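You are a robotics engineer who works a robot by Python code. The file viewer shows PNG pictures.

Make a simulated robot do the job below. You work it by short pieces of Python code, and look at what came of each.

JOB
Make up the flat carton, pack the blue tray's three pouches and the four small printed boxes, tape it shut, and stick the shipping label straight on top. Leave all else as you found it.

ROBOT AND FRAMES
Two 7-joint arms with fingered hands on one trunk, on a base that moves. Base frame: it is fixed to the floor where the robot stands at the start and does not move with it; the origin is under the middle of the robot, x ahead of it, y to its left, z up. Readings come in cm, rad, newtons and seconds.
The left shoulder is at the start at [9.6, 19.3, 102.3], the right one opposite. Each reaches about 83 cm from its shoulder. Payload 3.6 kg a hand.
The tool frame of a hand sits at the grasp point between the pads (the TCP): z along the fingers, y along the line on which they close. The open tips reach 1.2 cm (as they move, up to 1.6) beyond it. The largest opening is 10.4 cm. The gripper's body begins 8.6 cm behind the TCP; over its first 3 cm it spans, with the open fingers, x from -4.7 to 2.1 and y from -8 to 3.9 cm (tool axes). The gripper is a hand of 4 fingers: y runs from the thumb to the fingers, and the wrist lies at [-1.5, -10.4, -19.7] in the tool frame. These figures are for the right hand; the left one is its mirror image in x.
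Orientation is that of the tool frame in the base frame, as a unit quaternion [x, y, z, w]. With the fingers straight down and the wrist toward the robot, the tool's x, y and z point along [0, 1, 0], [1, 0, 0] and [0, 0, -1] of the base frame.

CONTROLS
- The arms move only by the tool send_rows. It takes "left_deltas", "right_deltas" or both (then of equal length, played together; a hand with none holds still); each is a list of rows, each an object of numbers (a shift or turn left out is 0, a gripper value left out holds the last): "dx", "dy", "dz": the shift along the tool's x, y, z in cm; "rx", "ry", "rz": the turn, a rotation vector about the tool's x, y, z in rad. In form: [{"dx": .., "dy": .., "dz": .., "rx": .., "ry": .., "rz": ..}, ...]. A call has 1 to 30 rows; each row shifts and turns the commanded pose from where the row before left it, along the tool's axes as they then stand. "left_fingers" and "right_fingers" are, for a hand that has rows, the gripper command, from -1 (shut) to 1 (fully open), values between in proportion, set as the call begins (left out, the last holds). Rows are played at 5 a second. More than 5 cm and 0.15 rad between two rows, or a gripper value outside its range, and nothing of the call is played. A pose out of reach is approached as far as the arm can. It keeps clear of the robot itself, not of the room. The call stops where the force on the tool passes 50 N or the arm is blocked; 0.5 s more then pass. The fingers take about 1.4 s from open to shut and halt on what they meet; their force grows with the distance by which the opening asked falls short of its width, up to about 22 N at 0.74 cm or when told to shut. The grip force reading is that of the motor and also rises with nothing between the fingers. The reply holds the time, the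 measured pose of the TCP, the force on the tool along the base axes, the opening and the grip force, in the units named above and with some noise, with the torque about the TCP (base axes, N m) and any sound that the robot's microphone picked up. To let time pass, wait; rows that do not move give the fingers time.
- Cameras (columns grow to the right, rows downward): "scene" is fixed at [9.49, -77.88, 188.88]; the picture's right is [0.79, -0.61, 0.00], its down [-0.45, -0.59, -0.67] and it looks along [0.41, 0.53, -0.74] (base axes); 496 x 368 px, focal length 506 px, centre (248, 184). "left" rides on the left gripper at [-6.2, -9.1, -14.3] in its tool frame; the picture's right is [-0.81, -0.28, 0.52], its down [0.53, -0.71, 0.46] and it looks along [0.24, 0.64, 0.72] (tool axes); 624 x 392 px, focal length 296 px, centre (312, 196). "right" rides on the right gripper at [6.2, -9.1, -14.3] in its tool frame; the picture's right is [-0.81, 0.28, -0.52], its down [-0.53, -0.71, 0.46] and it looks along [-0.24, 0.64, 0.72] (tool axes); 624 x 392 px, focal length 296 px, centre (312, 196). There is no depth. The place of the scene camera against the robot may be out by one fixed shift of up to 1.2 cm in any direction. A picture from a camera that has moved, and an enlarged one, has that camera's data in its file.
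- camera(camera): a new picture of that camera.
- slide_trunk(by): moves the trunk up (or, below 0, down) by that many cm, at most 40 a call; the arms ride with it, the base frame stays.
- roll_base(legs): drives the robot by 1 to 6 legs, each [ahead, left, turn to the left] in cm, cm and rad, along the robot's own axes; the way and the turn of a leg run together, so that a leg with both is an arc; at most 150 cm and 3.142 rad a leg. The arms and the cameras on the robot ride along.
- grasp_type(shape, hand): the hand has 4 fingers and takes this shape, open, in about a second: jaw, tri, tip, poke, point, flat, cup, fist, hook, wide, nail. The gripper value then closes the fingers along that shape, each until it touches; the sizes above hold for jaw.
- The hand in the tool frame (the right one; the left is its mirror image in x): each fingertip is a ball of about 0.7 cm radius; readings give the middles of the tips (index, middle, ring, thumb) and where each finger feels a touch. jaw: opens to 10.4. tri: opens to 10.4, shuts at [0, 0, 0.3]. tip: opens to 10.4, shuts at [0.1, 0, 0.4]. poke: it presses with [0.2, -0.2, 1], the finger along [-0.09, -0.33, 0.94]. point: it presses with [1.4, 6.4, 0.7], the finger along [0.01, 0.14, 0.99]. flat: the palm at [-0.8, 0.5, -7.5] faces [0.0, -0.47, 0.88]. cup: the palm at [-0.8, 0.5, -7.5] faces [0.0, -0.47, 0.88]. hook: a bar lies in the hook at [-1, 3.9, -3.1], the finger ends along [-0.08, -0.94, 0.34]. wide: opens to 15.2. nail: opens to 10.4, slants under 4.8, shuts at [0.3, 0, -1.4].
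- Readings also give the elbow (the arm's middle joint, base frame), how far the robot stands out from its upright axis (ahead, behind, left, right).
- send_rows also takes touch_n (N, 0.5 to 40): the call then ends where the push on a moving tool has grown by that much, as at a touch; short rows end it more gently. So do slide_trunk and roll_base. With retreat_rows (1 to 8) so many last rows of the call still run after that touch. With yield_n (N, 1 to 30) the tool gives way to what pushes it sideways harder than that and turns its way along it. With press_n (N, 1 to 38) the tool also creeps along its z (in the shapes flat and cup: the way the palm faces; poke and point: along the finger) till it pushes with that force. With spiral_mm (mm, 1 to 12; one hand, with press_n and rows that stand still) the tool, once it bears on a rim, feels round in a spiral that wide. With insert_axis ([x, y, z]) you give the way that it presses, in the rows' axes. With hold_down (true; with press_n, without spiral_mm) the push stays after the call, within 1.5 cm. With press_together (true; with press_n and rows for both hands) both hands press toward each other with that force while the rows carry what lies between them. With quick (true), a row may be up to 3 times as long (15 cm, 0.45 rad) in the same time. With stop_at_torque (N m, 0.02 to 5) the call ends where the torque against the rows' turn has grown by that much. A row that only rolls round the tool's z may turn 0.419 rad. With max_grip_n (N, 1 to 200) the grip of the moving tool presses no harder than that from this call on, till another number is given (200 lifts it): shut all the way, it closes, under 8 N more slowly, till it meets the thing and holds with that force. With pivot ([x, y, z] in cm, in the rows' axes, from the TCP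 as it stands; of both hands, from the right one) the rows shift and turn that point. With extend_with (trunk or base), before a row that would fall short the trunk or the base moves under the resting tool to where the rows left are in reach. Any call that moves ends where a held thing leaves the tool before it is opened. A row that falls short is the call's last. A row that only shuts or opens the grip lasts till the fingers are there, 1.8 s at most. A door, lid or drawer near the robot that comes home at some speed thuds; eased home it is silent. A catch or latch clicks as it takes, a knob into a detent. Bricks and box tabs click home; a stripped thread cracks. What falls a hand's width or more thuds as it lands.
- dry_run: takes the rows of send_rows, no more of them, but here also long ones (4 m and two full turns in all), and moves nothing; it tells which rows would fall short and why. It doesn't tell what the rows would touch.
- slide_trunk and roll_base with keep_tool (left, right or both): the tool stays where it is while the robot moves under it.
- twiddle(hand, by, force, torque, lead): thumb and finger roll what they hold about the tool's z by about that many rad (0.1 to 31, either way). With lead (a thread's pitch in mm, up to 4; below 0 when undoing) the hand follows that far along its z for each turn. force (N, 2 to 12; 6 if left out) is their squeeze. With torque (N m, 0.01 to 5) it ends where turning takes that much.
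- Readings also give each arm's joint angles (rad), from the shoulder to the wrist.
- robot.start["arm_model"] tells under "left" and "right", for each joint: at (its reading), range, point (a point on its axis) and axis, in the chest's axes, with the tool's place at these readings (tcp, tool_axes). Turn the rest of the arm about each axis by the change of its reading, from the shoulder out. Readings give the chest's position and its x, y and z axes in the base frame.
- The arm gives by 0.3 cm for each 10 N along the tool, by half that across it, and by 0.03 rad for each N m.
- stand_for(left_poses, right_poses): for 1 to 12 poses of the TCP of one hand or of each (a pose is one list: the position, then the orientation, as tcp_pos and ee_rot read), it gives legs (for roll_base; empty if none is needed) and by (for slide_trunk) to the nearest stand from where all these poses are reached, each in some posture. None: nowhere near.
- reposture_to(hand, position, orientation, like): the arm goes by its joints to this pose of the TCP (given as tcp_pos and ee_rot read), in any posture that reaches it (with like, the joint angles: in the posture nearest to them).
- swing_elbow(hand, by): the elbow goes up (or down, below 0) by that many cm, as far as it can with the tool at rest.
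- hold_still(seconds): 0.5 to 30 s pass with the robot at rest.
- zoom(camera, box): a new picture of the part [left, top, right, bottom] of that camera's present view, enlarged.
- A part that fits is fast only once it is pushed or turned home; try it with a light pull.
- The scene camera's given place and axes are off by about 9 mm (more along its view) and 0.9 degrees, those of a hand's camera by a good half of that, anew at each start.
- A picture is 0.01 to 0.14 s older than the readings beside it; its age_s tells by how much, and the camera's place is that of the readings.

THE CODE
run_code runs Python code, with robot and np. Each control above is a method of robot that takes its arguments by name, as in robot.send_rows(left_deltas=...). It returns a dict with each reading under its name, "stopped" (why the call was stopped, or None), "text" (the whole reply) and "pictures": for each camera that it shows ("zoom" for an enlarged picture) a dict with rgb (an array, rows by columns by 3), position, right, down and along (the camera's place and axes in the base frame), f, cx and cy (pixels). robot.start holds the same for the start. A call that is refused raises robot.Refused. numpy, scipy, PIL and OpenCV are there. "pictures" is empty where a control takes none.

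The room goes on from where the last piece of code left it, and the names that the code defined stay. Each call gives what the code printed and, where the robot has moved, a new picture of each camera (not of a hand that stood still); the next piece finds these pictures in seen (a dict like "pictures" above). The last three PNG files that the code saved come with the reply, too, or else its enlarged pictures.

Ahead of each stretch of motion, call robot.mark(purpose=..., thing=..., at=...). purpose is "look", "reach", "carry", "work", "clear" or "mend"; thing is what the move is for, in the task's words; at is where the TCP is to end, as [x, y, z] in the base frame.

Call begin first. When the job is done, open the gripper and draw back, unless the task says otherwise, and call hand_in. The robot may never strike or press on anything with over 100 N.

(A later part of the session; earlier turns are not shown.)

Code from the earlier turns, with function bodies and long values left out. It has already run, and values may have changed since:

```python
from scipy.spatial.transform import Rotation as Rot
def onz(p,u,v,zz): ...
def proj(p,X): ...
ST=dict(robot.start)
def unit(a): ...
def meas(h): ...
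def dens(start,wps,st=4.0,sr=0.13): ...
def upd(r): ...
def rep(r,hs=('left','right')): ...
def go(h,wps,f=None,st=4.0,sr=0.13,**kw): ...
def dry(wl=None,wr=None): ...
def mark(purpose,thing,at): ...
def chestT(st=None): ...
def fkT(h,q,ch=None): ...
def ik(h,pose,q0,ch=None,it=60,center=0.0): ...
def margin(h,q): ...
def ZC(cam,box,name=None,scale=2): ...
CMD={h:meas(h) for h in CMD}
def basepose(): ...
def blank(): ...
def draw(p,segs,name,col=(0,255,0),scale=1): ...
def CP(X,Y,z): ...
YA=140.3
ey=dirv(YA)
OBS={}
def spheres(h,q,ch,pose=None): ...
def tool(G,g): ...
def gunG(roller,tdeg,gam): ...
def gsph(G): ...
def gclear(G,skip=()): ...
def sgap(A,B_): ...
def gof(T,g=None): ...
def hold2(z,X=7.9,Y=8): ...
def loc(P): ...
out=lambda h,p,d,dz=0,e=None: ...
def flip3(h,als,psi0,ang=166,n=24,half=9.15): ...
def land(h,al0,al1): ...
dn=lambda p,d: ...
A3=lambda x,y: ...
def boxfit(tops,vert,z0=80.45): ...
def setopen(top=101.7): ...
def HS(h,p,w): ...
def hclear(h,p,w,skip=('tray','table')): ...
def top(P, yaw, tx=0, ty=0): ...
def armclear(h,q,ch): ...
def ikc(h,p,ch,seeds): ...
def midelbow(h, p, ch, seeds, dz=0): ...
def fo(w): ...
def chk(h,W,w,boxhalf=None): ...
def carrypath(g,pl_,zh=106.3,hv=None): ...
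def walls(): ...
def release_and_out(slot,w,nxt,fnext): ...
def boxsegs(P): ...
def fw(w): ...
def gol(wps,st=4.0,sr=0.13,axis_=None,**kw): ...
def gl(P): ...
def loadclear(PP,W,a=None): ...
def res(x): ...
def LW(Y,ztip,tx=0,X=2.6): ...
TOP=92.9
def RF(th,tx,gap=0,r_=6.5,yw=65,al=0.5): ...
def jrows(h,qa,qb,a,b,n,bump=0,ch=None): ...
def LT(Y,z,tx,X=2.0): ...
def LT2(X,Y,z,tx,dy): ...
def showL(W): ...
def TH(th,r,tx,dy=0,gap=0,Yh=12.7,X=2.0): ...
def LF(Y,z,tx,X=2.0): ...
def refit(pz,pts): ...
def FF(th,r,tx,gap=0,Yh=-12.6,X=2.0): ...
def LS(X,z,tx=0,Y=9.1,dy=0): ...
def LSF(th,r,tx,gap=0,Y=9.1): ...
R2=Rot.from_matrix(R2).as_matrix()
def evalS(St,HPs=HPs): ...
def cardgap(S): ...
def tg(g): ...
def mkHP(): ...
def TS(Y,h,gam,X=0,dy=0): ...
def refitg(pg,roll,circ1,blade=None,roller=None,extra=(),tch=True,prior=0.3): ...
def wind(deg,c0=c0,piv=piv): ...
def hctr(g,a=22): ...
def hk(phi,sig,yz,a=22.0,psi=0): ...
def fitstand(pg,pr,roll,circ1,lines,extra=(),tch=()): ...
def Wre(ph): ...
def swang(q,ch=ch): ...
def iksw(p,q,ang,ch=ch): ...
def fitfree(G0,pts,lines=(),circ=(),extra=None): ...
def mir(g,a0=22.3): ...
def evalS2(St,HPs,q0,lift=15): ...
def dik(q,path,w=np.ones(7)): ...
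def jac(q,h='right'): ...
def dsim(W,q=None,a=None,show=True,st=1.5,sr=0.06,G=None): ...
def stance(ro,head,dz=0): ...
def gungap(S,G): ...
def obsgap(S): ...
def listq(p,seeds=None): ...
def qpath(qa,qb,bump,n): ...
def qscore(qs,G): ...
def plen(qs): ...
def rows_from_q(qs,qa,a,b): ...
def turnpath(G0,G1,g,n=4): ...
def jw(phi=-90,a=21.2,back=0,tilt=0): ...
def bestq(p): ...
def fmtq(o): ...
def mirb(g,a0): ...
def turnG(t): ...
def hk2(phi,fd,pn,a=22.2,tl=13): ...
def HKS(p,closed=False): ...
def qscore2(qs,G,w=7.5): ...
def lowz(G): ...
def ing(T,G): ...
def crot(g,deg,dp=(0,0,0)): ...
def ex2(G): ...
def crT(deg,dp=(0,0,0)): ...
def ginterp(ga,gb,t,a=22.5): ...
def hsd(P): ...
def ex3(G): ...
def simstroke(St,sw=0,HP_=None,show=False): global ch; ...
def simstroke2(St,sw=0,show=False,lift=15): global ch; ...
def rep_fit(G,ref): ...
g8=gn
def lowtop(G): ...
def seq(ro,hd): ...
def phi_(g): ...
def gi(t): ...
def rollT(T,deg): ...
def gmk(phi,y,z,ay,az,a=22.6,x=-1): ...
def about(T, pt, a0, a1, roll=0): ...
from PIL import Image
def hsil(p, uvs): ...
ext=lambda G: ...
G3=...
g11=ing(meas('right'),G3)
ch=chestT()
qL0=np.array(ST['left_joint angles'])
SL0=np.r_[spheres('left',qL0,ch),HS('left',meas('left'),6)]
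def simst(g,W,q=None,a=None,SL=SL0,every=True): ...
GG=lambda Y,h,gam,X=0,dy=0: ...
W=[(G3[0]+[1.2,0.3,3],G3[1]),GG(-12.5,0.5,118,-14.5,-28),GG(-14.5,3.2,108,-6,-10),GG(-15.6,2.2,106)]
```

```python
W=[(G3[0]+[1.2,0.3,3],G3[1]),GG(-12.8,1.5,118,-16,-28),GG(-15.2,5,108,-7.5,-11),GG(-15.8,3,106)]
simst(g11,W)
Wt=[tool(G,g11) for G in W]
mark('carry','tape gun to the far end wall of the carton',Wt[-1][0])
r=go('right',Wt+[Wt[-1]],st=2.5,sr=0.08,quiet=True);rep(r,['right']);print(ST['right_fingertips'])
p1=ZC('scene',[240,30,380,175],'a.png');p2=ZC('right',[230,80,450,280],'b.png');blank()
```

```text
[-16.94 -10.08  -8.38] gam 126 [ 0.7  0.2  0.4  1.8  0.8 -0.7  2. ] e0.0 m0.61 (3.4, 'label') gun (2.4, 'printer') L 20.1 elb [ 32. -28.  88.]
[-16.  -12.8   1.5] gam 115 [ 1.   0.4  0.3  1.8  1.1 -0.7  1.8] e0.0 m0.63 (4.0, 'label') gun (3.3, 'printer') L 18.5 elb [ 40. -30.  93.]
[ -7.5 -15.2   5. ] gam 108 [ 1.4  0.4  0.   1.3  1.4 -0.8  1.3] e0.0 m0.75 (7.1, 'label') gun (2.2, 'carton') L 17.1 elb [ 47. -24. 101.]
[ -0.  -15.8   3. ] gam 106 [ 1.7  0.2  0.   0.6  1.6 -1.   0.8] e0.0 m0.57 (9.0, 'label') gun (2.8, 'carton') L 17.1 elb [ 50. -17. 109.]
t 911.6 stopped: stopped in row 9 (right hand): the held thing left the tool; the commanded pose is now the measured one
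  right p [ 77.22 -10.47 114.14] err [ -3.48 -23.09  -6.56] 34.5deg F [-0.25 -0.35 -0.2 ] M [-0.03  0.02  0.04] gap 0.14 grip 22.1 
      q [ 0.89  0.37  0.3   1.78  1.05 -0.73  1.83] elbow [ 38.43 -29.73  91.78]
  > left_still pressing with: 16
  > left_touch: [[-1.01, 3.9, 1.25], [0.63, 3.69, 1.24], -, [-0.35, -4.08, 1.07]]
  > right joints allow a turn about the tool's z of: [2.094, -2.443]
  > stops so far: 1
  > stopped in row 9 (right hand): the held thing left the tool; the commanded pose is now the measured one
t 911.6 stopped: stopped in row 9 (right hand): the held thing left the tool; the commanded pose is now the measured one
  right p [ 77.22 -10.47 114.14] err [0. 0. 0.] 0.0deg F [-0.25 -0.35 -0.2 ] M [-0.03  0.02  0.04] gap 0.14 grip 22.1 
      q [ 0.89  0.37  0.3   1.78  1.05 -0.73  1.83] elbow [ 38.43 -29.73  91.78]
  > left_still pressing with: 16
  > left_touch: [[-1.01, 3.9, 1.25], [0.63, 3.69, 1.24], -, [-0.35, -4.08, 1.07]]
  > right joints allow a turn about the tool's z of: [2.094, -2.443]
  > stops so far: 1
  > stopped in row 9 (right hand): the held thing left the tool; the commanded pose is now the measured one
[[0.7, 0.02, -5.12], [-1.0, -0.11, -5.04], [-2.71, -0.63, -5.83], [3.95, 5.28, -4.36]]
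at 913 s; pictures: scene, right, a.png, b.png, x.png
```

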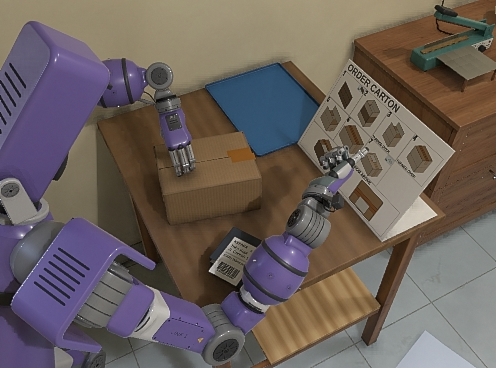

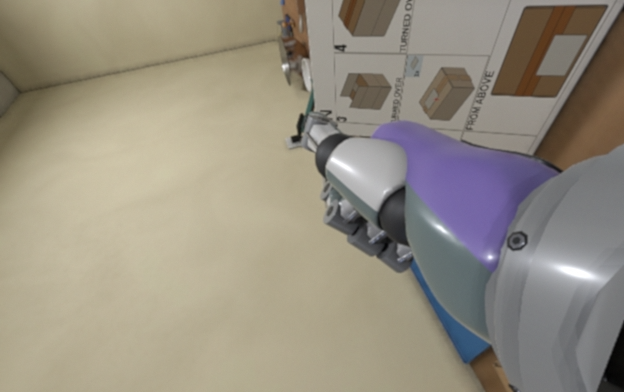

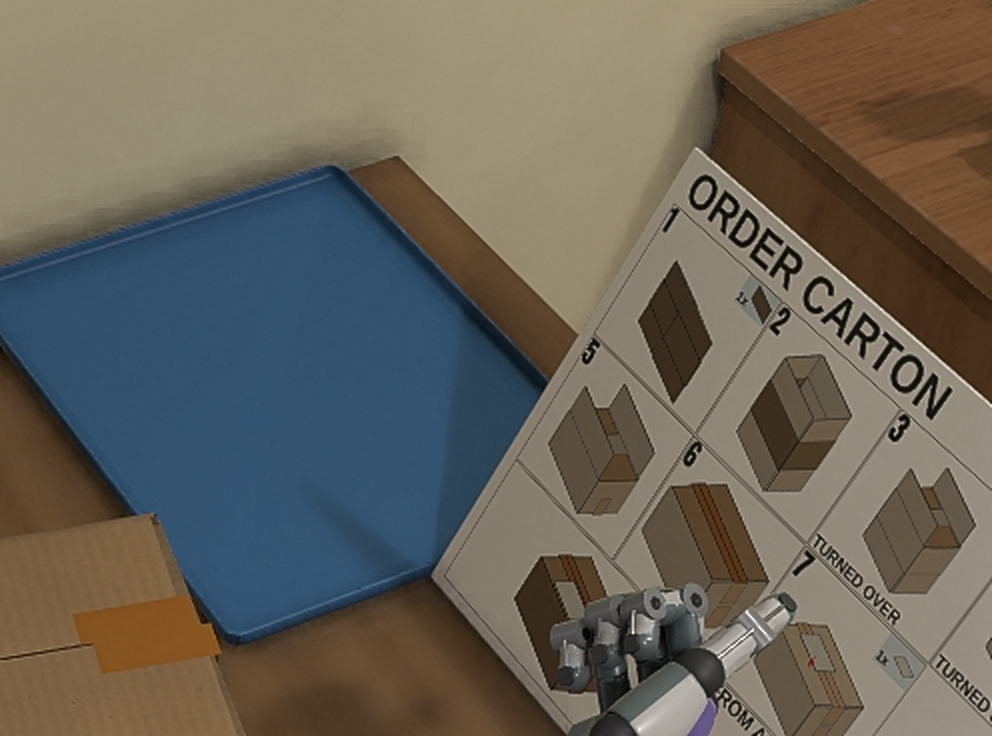

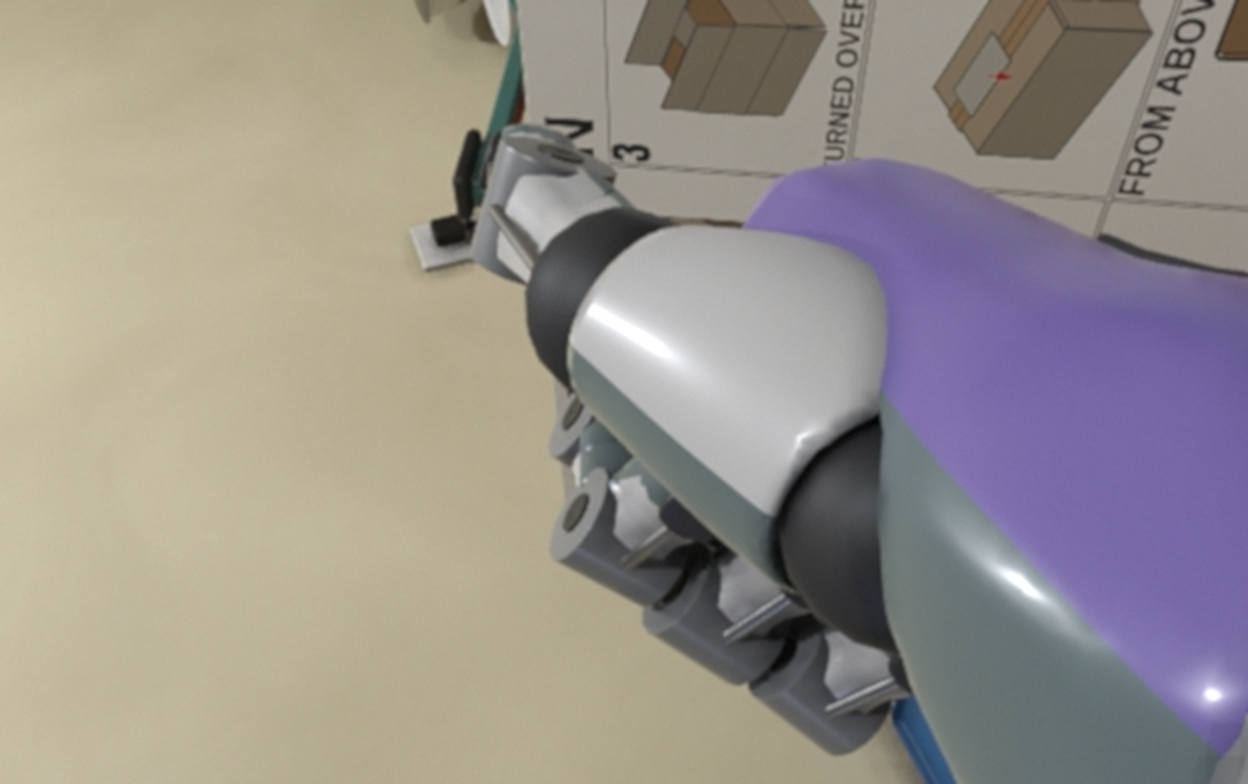

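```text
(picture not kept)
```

```python
print(r['text'])
p1=ZC('scene',[190,170,360,320],'a.png');p2=ZC('scene',[0,0,496,368],'b.png');p3=robot.camera(camera='left')['pictures']['left'];Image.fromarray(p3['rgb']).save('c.png')
```

```text
clock: 911.6
left_tcp_pos: [51.86, 8.71, 94.12]
left_ee_rot: [0.991, -0.133, 0.009, 0.002]
left_force: [1.6, 1.0, 14.8]
left_still pressing with: 16
left_moment: [0.02, 0.06, 0.06]
left_finger_gap: 5.84
left_grasp_force: 0.0
left_shape: wide
left_fingertips: [[-0.58, 3.61, 0.4], [1.04, 3.72, 0.43], [2.79, 3.8, 0.03], [-0.05, -3.66, 0.23]]
left_touch: [[-1.01, 3.9, 1.25], [0.63, 3.69, 1.24], -, [-0.35, -4.08, 1.07]]
left_joint angles: [1.936, 0.476, -1.449, 1.23, 2.08, -1.468, -1.424]
left_elbow: [28.84, 28.01, 113.59]
right_tcp_pos: [74.39, -23.2, 114.14]
right_ee_rot: [-0.472, -0.091, -0.577, 0.66]
right_force: [-0.3, -0.3, -0.2]
right_moment: [-0.03, 0.03, 0.04]
right_finger_gap: 0.14
right_grasp_force: 22.1
right_shape: hook
right_fingertips: [[0.7, 0.02, -5.12], [-1.0, -0.11, -5.04], [-2.71, -0.63, -5.83], [3.95, 5.28, -4.36]]
right_joint angles: [0.894, 0.374, 0.3, 1.785, 1.054, -0.733, 1.834]
right_elbow: [32.93, -35.72, 91.78]
right joints allow a turn about the tool's z of: [2.094, -2.443]
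trunk travel left (down, up): [-40.2, 13.4]
robot x, y, heading: [3.71, -11.78, 0.3]
stands out: [67.0, 26.0, 38.0, 45.5]
chest position: [8.48, -10.42, 117.77]
chest axes: [[0.8426, 0.262, -0.4706], [-0.297, 0.9549, 0.0], [0.4493, 0.1397, 0.8824]]
stops so far: 1
stopped in row 9 (right hand): the held thing left the tool; the commanded pose is now the measured one
at 913 s; pictures: a.png, b.png, c.png
```

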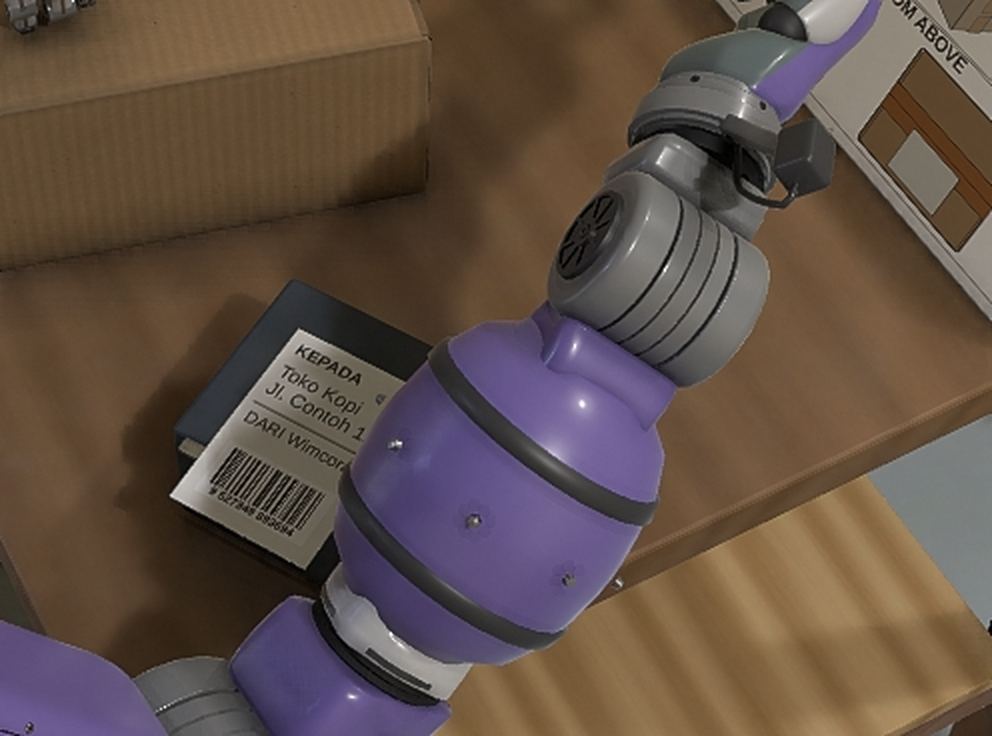

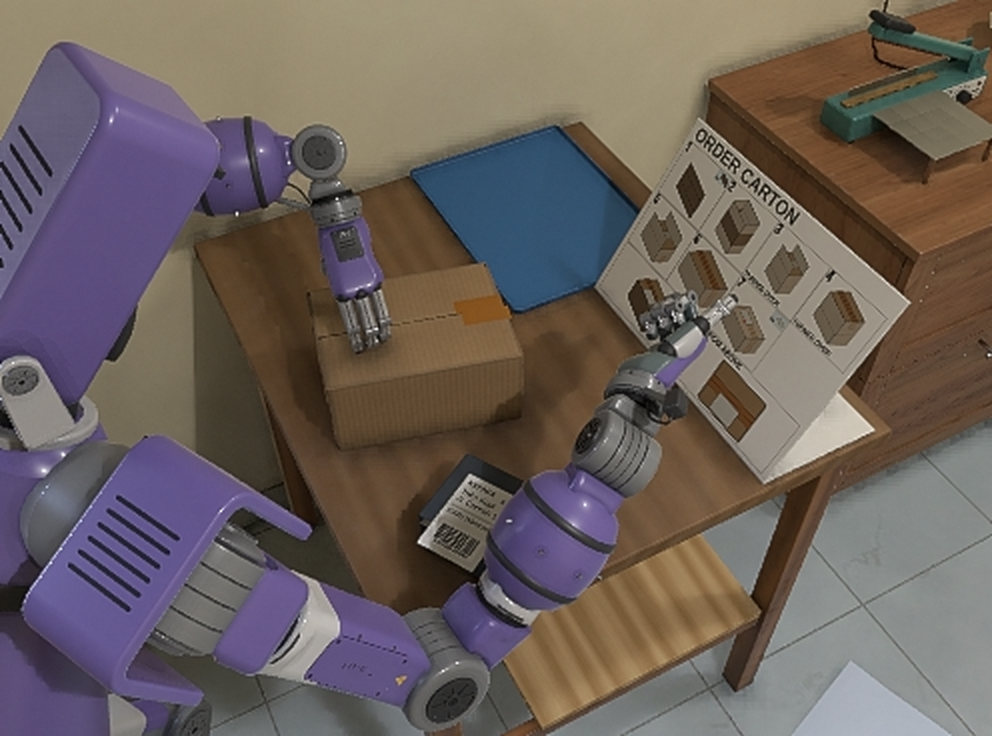

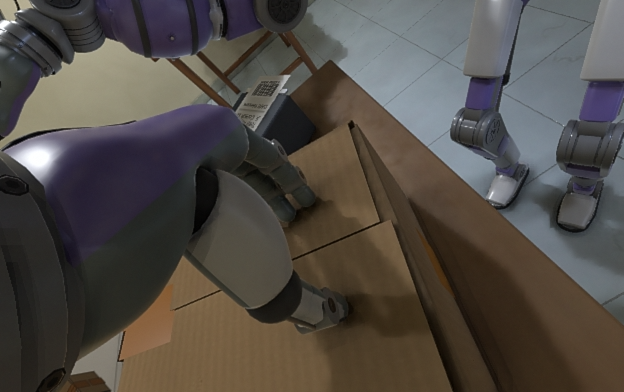

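```python
r=upd(robot.hold_still(seconds=0.5));print([l for l in r['text'].split('\n') if not l.startswith(('left_','right_'))])
p1=ZC('scene',[250,190,340,270],'a.png');p2=ZC('left',[170,0,400,170],'b.png');p3=ZC('right',[312,60,624,392],'c.png')
```

```text
['clock: 913.8', 'trunk travel left (down, up): [-40.2, 13.4]', 'robot x, y, heading: [3.71, -11.78, 0.3]', 'stands out: [67.0, 26.0, 38.0, 45.5]', 'chest position: [8.46, -10.44, 117.77]', 'chest axes: [[0.8427, 0.2622, -0.4702], [-0.297, 0.9549, 0.0001], [0.449, 0.1396, 0.8825]]', 'stops so far: 1']
at 914 s; pictures: scene, a.png, b.png, c.png
```

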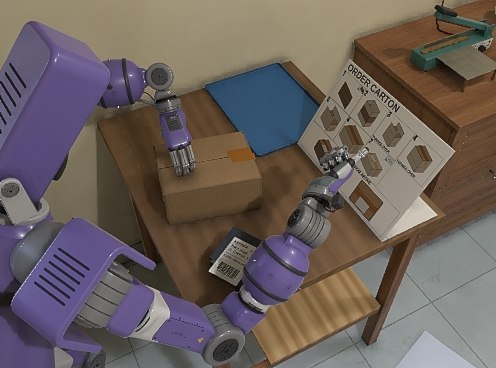

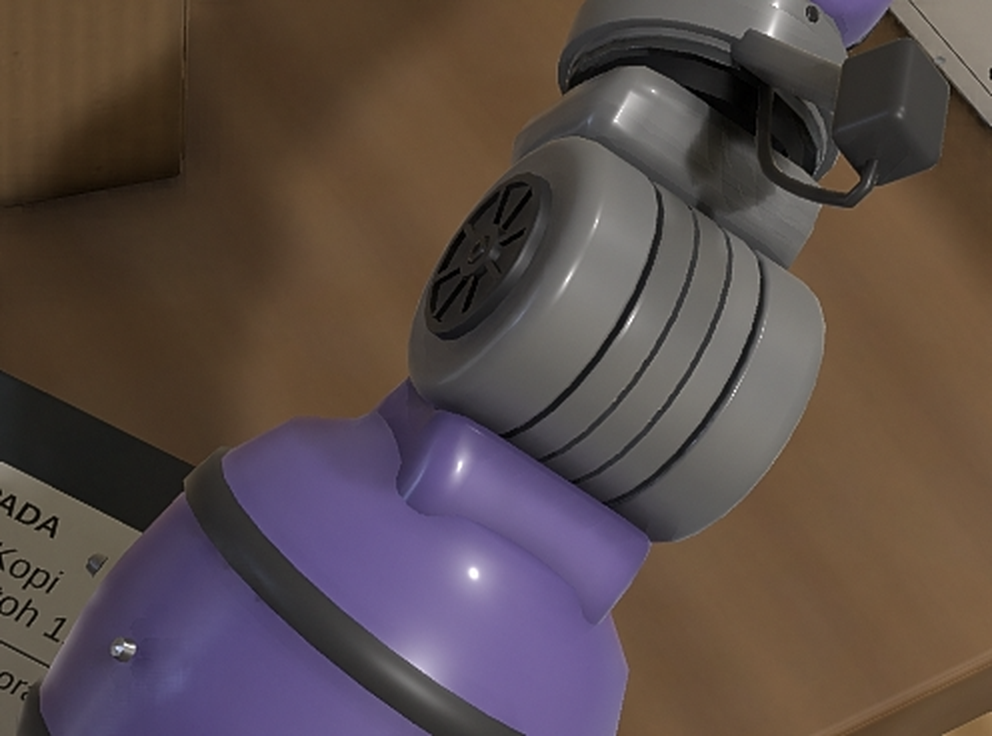

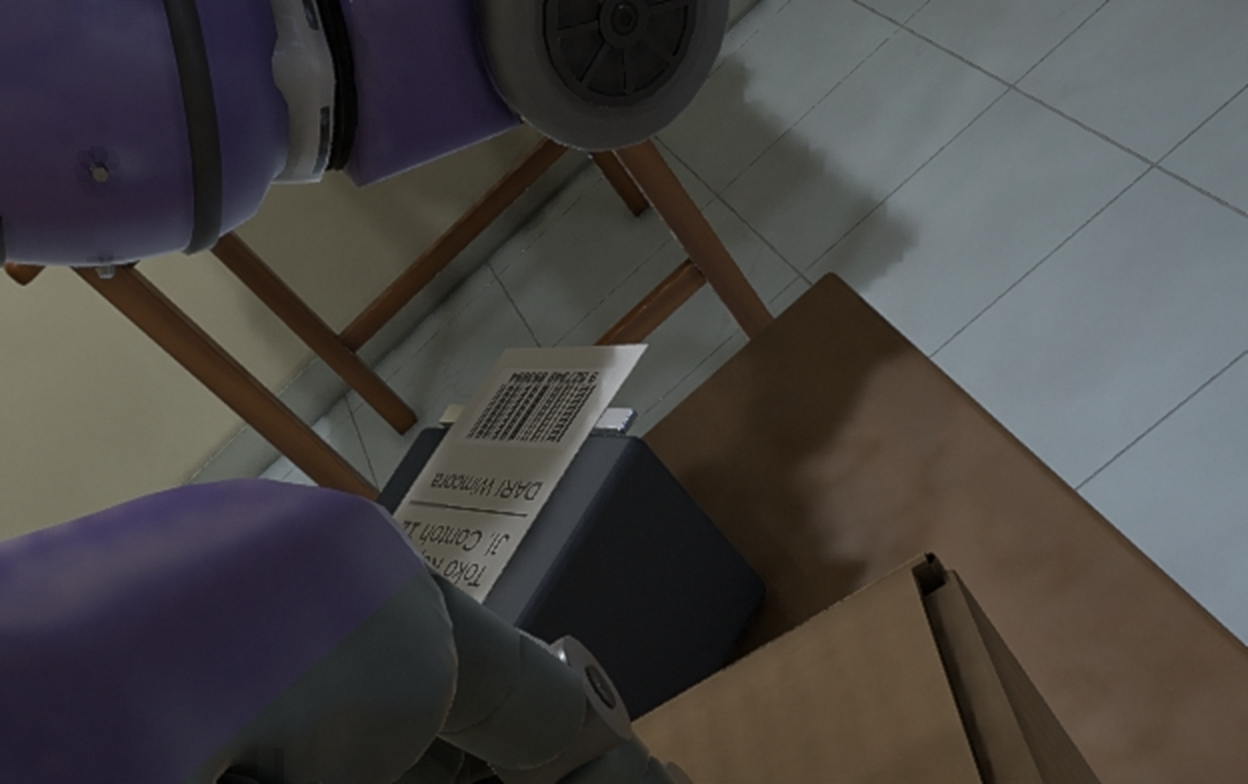

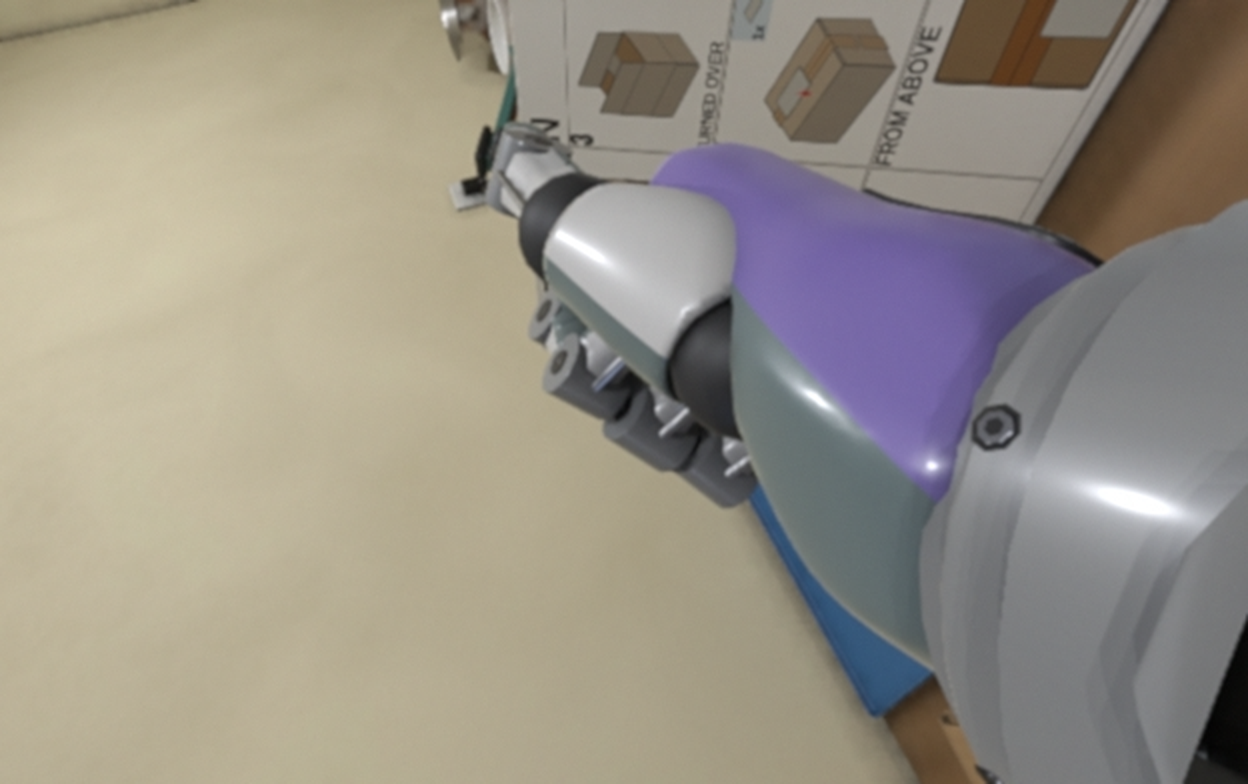

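```python
ps=ZC('scene',[0,0,496,368],'b.png')
segs=[]
for u in range(30,121,10): segs.append(((u,-60,0),(u,-10,0)))
for v in range(-60,-9,10): segs.append(((30,v,0),(120,v,0)))
draw(ps,segs,'a.png')
print(proj(ps,np.array([60,-30,0.])),proj(ps,np.array([80,-30,0.])),proj(ps,np.array([100,-30,0.])))
p1=ZC('scene',[190,170,360,320],'c.png')
for uv in[(430,345),(545,305),(550,270),(630,130),(660,70),(340,560),(500,665),(660,510),(665,420),(690,385),(770,270),(770,200)]:
    print(uv,onz(p1,uv,83).round(0))
blank()
```

```text
[570.04 849.19] [664.38 793.89] [752.47 742.26]
Traceback (most recent call last):
  File "code536", line 10, in <module>
    print(uv,onz(p1,uv,83).round(0))
             ~~~^^^^^^^^^^
TypeError: onz() missing 1 required positional argument: 'zz'
at 914 s; pictures: b.png, a.png, c.png
```

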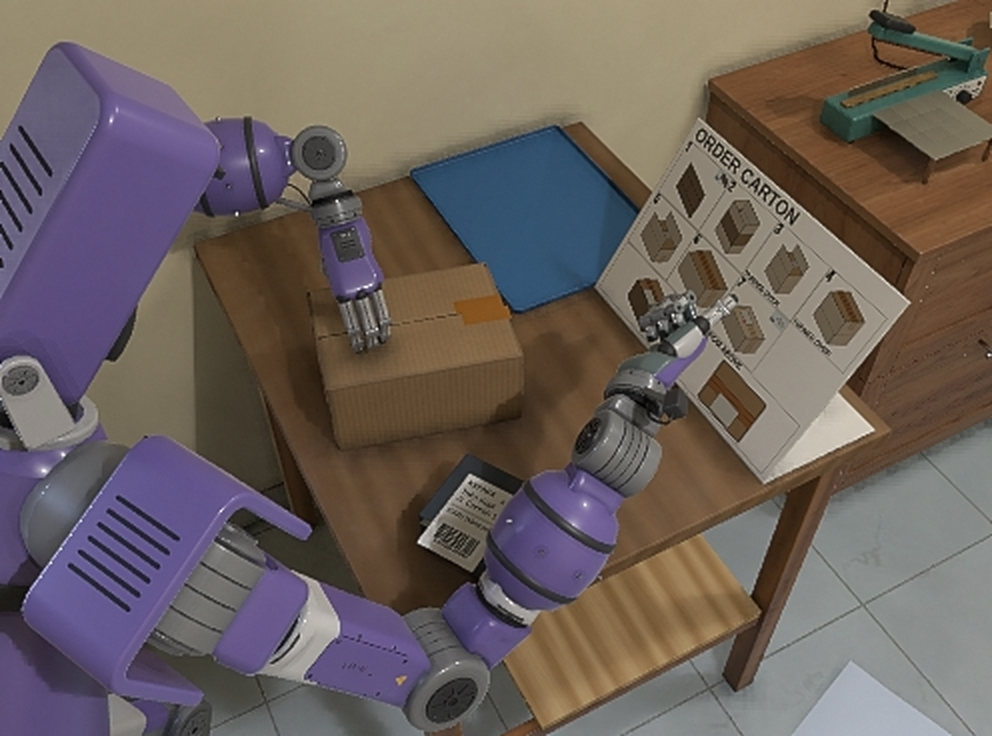

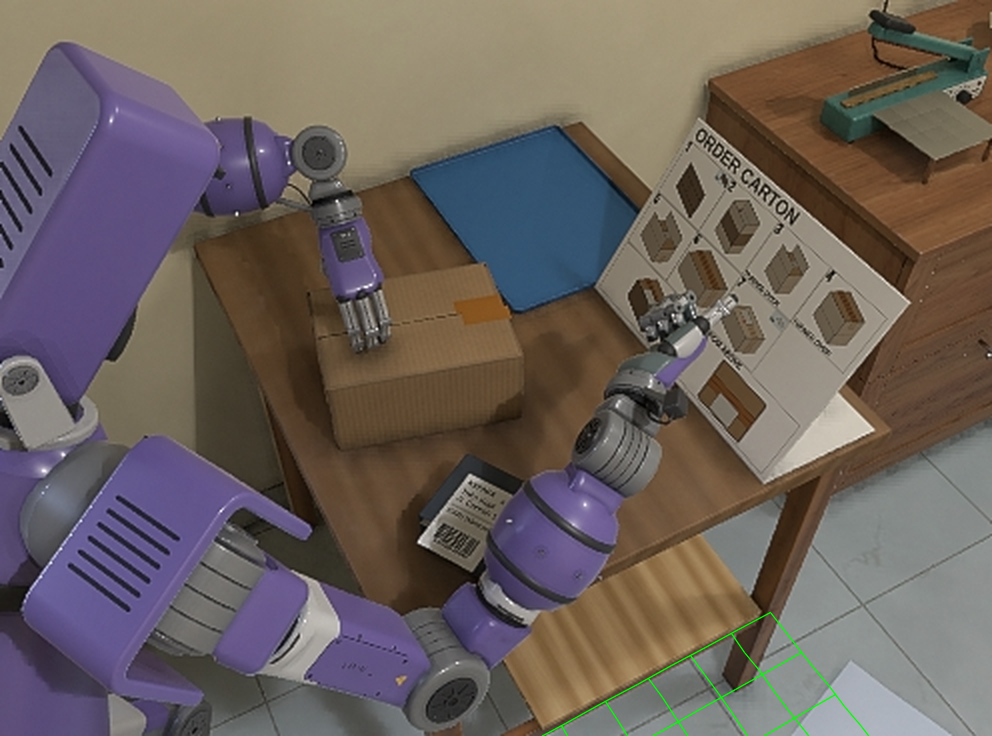

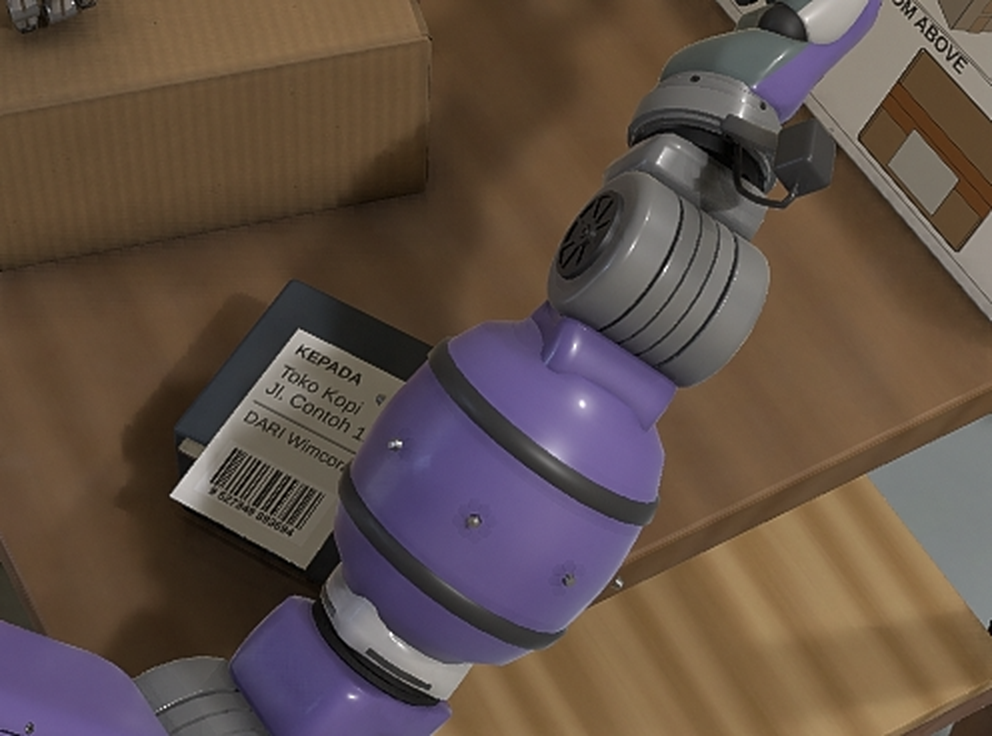

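```python
CMD['right']=meas('right');ch=chestT()
cp=np.array([6.2,-9.1,-14.3]);cr=unit(np.array([-0.81,0.28,-0.52]));cd=unit(np.array([-0.53,-0.71,0.46]));ca=unit(np.array([-0.24,0.64,0.72]))
def campic(T): return dict(position=T[0]+T[1]@cp,right=T[1]@cr,down=T[1]@cd,along=T[1]@ca,f=296,cx=312,cy=196)
print(CMD['right'][1].round(2),campic(CMD['right'])['position'],campic(CMD['right'])['along'])
tg=np.array([72,-38,0.])
res=[]
q0=np.array(ST['right_joint angles'])
for cpos in[(55,-35,112),(60,-38,110),(62,-30,115),(52,-42,108),(58,-45,105)]:
  for uv in[(160,200),(200,60),(330,45),(200,320)]:
    dl=unit(ca*296+cr*(uv[0]-312)+cd*(uv[1]-196));d0=CMD['right'][1]@dl;d1=unit(tg-cpos)
    v=np.cross(d0,d1);R1=Rot.from_rotvec(unit(v)*np.arctan2(np.linalg.norm(v),d0@d1)).as_matrix()@CMD['right'][1]
    for sp in(-60,-30,0,30,60):
        R_=Rot.from_rotvec(d1*np.radians(sp)).as_matrix()@R1;T=(np.array(cpos)-R_@cp,R_)
        ps_=dens(CMD['right'],[T],3,0.12);o=dik(q0,ps_);e=max(np.linalg.norm(fkT('right',x,ch)[0]-p[0]) for x,p in zip(o,ps_))
        cl=min(min(armclear('right',x,ch) for x in o)[0],min(hclear('right',p,4,skip=()) for p in ps_)[0])
        if e<0.3 and cl>3: res.append((np.abs(o[-1]-q0).sum().round(2),cpos,uv,sp,round(min(margin('right',x) for x in o),2),cl,o[-1].round(1),T))
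res.sort(key=lambda x:x[0])
for x in res[:12]:print(x[:-1],x[-1][0].round(0))
blank()
```

```text
[[ 0.43  0.85  0.3 ]
 [-0.61  0.03  0.79]
 [ 0.66 -0.52  0.54]] [ 67.81 -25.82 115.24] [ 0.66  0.74 -0.11]
(np.float64(3.32), (62, -30, 115), (330, 45), 0, 0.07, 8.4, array([ 0.7,  0.8,  0.3,  2.2,  1.1, -1.9,  2.9])) [ 63. -20. 100.]
(np.float64(3.42), (62, -30, 115), (200, 320), -60, 0.47, 10.0, array([ 0.4,  1.3,  0.4,  1.8,  1. , -1.5,  0.9])) [ 68. -36.  99.]
(np.float64(3.44), (62, -30, 115), (330, 45), -60, 0.04, 9.9, array([ 0.4,  1.1,  0.5,  1.9,  1.7, -2. ,  1.8])) [ 53. -26. 100.]
(np.float64(3.48), (58, -45, 105), (330, 45), 30, 0.3, 7.9, array([ 0.3,  0.5,  0.8,  2.1,  0.9, -1.7,  2.7])) [ 64. -34.  92.]
(np.float64(3.49), (58, -45, 105), (330, 45), 0, 0.36, 8.6, array([ 0.1,  0.6,  0.9,  2. ,  1.3, -1.6,  2.2])) [ 58. -33.  91.]
(np.float64(3.56), (60, -38, 110), (330, 45), 0, 0.2, 8.6, array([ 0.3,  0.7,  0.7,  2.2,  1.2, -1.8,  2.5])) [ 60. -27.  96.]
(np.float64(3.57), (62, -30, 115), (330, 45), -30, 0.1, 9.1, array([ 0.5,  1. ,  0.5,  2.1,  1.5, -1.9,  2.4])) [ 57. -22. 100.]
(np.float64(3.66), (60, -38, 110), (330, 45), 30, 0.08, 7.6, array([ 0.6,  0.5,  0.6,  2.2,  0.7, -1.9,  2.8])) [ 66. -28.  96.]
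(np.float64(3.69), (62, -30, 115), (200, 320), -30, 0.23, 10.0, array([ 0.2,  1.3,  0.6,  2. ,  0.9, -1.8,  1.4])) [ 65. -38.  99.]
(np.float64(3.71), (60, -38, 110), (330, 45), -30, 0.18, 9.3, array([ 0.2,  0.9,  0.8,  2. ,  1.5, -1.8,  2. ])) [ 55. -29.  95.]
(np.float64(3.73), (58, -45, 105), (330, 45), -30, 0.25, 9.3, array([-0. ,  0.8,  0.9,  1.9,  1.5, -1.8,  1.7])) [ 53. -35.  91.]
(np.float64(3.88), (62, -30, 115), (160, 200), -60, -0.0, 10.1, array([ 0.2,  1.4,  0.5,  1.9,  1.2, -2. ,  1.5])) [ 58. -38.  99.]
at 914 s; pictures: x.png
```

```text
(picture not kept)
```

```python
Tl=res[1][-1];dry(None,[Tl])
mark('mend','look for the dropped tape gun',Tl[0])
r=go('right',[Tl],st=4,sr=0.13,quiet=True);rep(r,['right']);blank()
```

```text
every row is in reach
right fingertips at the last pose, as now bent (base frame): [[61.6, -47.5, 105.8], [60.7, -49.0, 105.8], [59.9, -50.5, 106.0], [67.6, -46.5, 103.4]]
t 917.8 stopped: None
  right p [ 67.92 -36.71  99.25] err [-0.09 -0.22 -0.02] 0.3deg F [-0.41  0.03 -0.6 ] M [-0.02  0.03 -0.01] gap 0.0 grip 21.7 
      q [ 0.39  1.29  0.44  1.85  1.02 -1.55  0.85] elbow [ 36.14 -51.31 109.39]
  > left_still pressing with: 16
  > left_touch: [[-1.03, 3.98, 1.12], [0.7, 3.67, 1.14], -, [-0.44, -4.35, 1.19]]
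  > right joints allow a turn about the tool's z of: [2.443, -2.094]
  > stops so far: 1
at 918 s; pictures: scene, right, x.png
```

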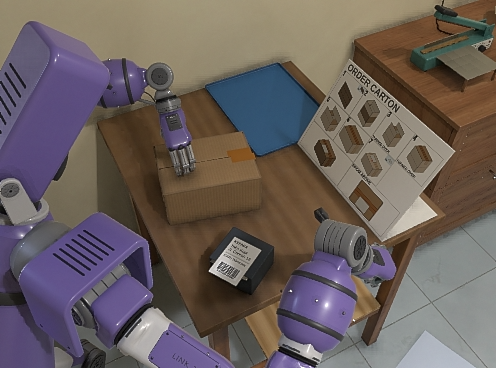

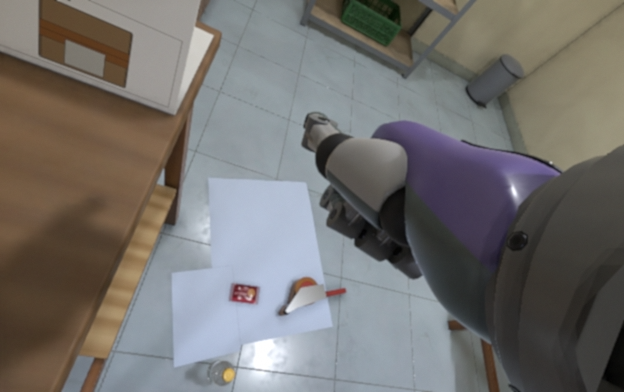

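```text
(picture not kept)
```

```python
pf=ZC('right',[160,240,370,392],'a.png');pg=ZC('right',[265,265,360,330],'b.png');pw=ZC('right',[0,0,624,392],'c.png')
print(pw['position'],pw['rgb'].shape,pf['rgb'].shape,pg['rgb'].shape)
```

```text
[ 61.4  -29.94 116.08] (784, 1248, 3) (784, 1248, 3) (784, 1248, 3)
at 918 s; pictures: a.png, b.png, c.png
```

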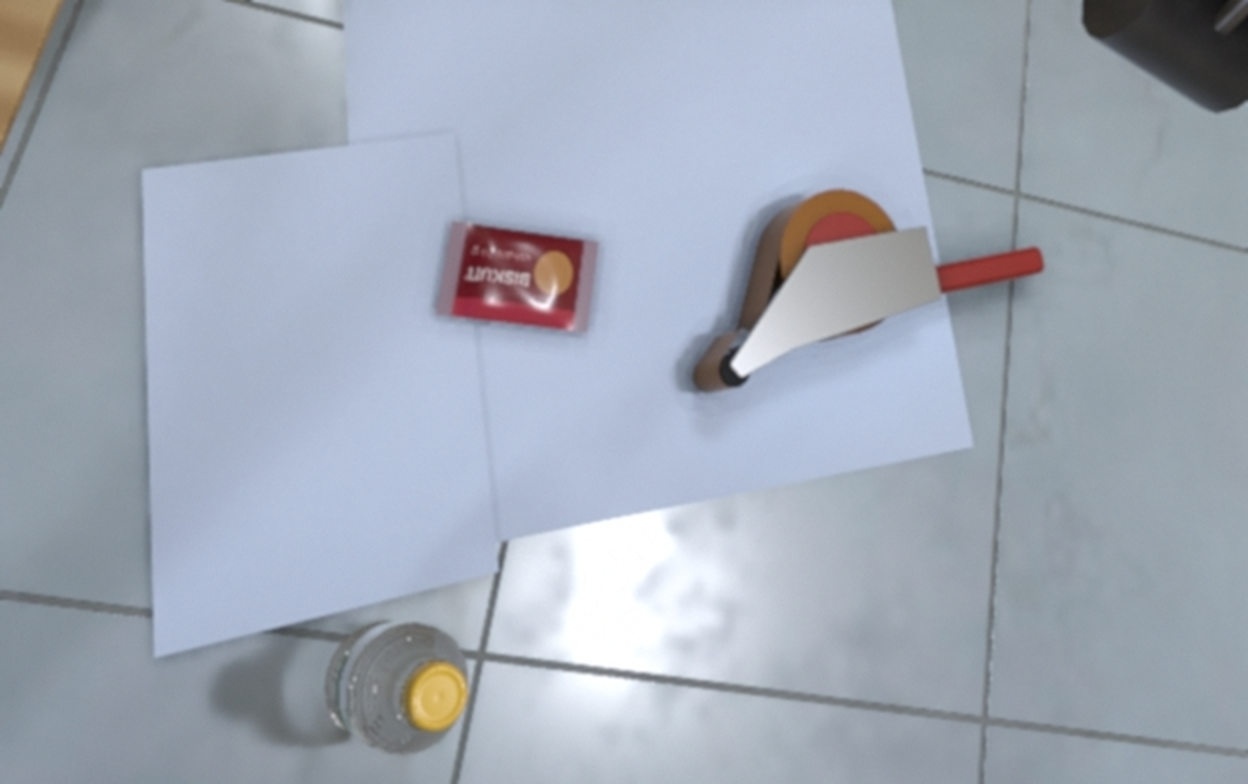

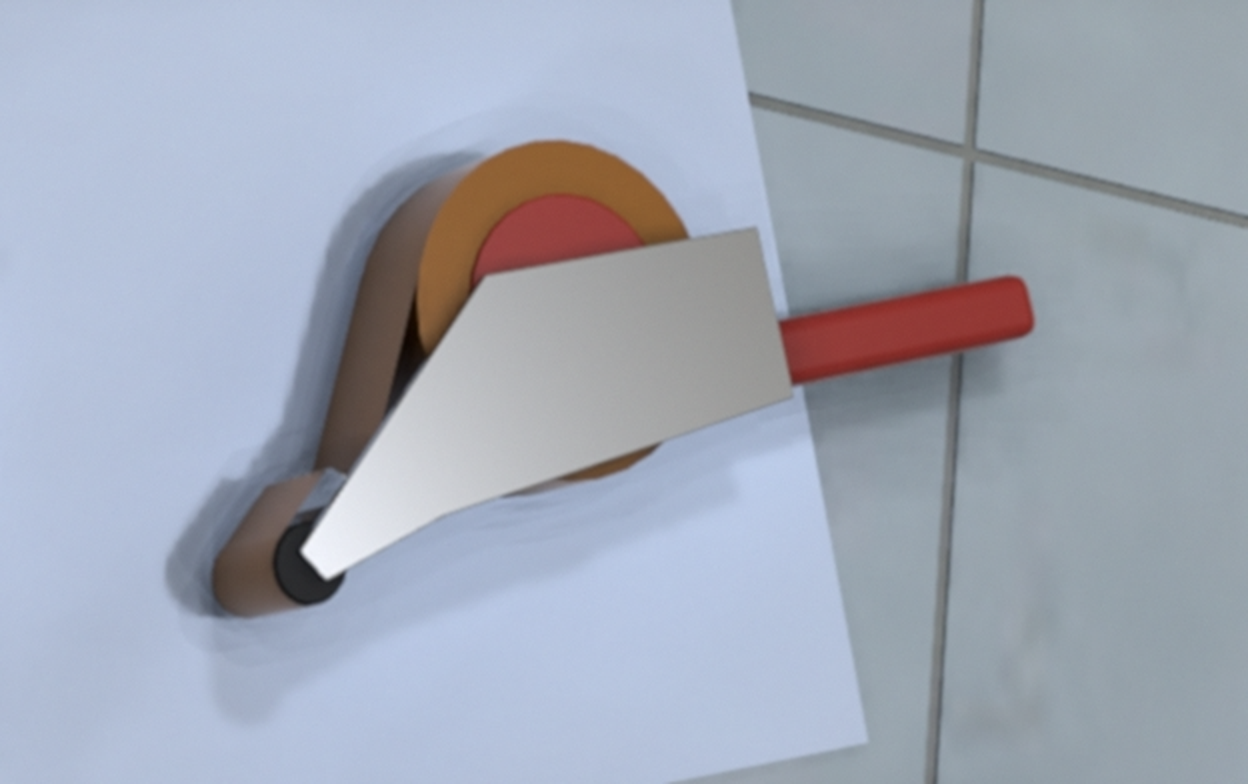

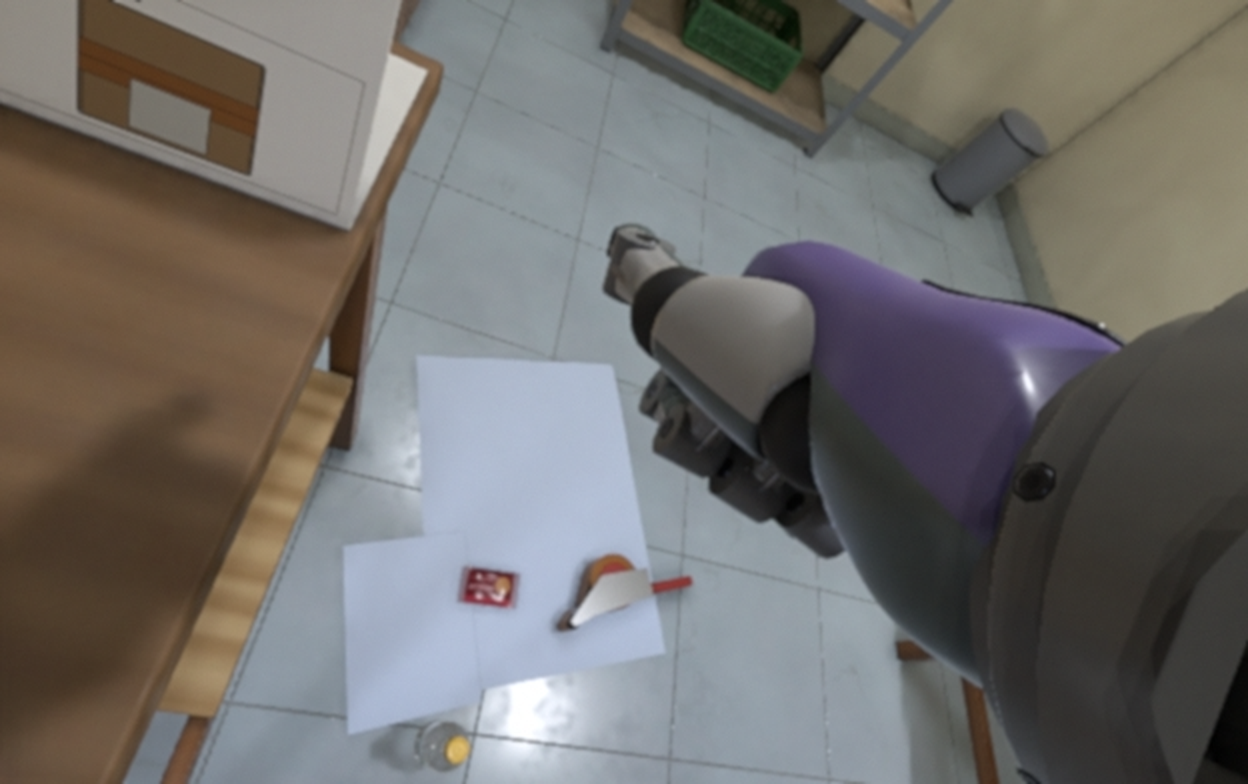

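```python
f_=lambda p,uv,z:onz(p,uv[0],uv[1],z).round(1)
print('roller top',f_(pg,(310,562),5.2),'roll top',f_(pg,(557,287),5.2),'handle end',f_(pg,(1028,303),4.1),'handle at plate',f_(pg,(785,352),4.1))
print('plate',[f_(pg,uv,5.5) for uv in[(301,551),(327,579),(440,515),(793,397),(757,228),(487,275)]])
print('packet',f_(pf,(518,277),1),'bottle base',f_(pf,(385,688),0),'cap',[f_(pf,(436,695),z) for z in(15,20,25)])
print('sheet1',[f_(pw,uv,0) for uv in[(417,356),(611,365),(665,653),(482,690)]])
print('sheet2',[f_(pw,uv,0) for uv in[(343,546),(464,532),(482,700),(349,733)]])
print('wood foot',f_(pw,(898,652),0),f_(pw,(930,652),0),'bar',[f_(pw,(975,690),z) for z in(10,20,30)],[f_(pw,(990,780),z) for z in(10,20,30)])
print('table leg',f_(pw,(345,448),0),'shelf',f_(pw,(810,153),0),f_(pw,(607,50),0),'bin',f_(pw,(958,200),0),'corner',f_(pw,(1005,195),0),f_(pw,(1040,300),0))
pl=ZC('left',[0,0,624,392],'a.png');blank()
```

```text
roller top [ 78.8 -68.    5.2] roll top [ 88.5 -75.2   5.2] handle end [ 91.7 -93.4   4.1] handle at plate [ 88.3 -84.2   4.1]
plate [array([ 79. , -67.6,   5.5]), array([ 78.4, -68.5,   5.5]), array([ 80.8, -72. ,   5.5]), array([ 86.6, -83.9,   5.5]), array([ 91.8, -82.1,   5.5]), array([ 88.4, -72.6,   5.5])]
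packet [ 83.  -52.1   1. ] bottle base [ 57.  -49.4   0. ] cap [array([ 57.5, -49.8,  15. ]), array([ 57.7, -48.8,  20. ]), array([ 57.9, -47.8,  25. ])]
sheet1 [array([126.3, -26.9,   0. ]), array([139.9, -70.3,  -0. ]), array([ 77.2, -90.3,   0. ]), array([ 66.1, -54.9,   0. ])]
sheet2 [array([ 85.3, -25.4,   0. ]), array([ 92.3, -45.3,   0. ]), array([ 64.6, -55.2,   0. ]), array([ 57.6, -35.4,   0. ])]
wood foot [  86.6 -154.1    0. ] [  88.2 -164.9    0. ] bar [array([  79.5, -165.9,   10. ]), array([  77.8, -153.1,   20. ]), array([  76.1, -140.3,   30. ])] [array([  62. , -165.7,   10. ]), array([  62. , -152.9,   20. ]), array([  61.9, -140.1,   30. ])]
table leg [102.8 -20.1   0. ] shelf [ 263.2 -139.     0. ] [262.1 -53.2   0. ] bin [ 284.2 -222.5    0. ] corner [ 308.9 -260.     0. ] [ 243.7 -261.3    0. ]
at 918 s; pictures: a.png, x.png
```

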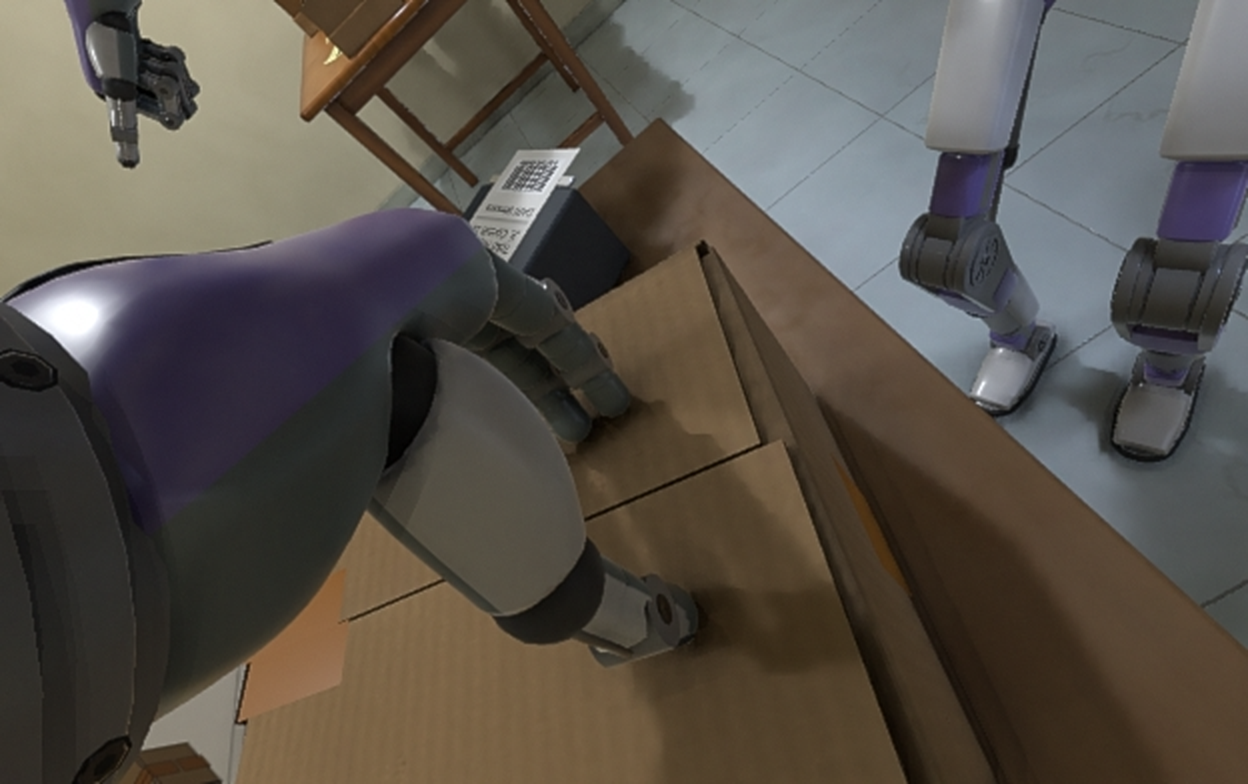

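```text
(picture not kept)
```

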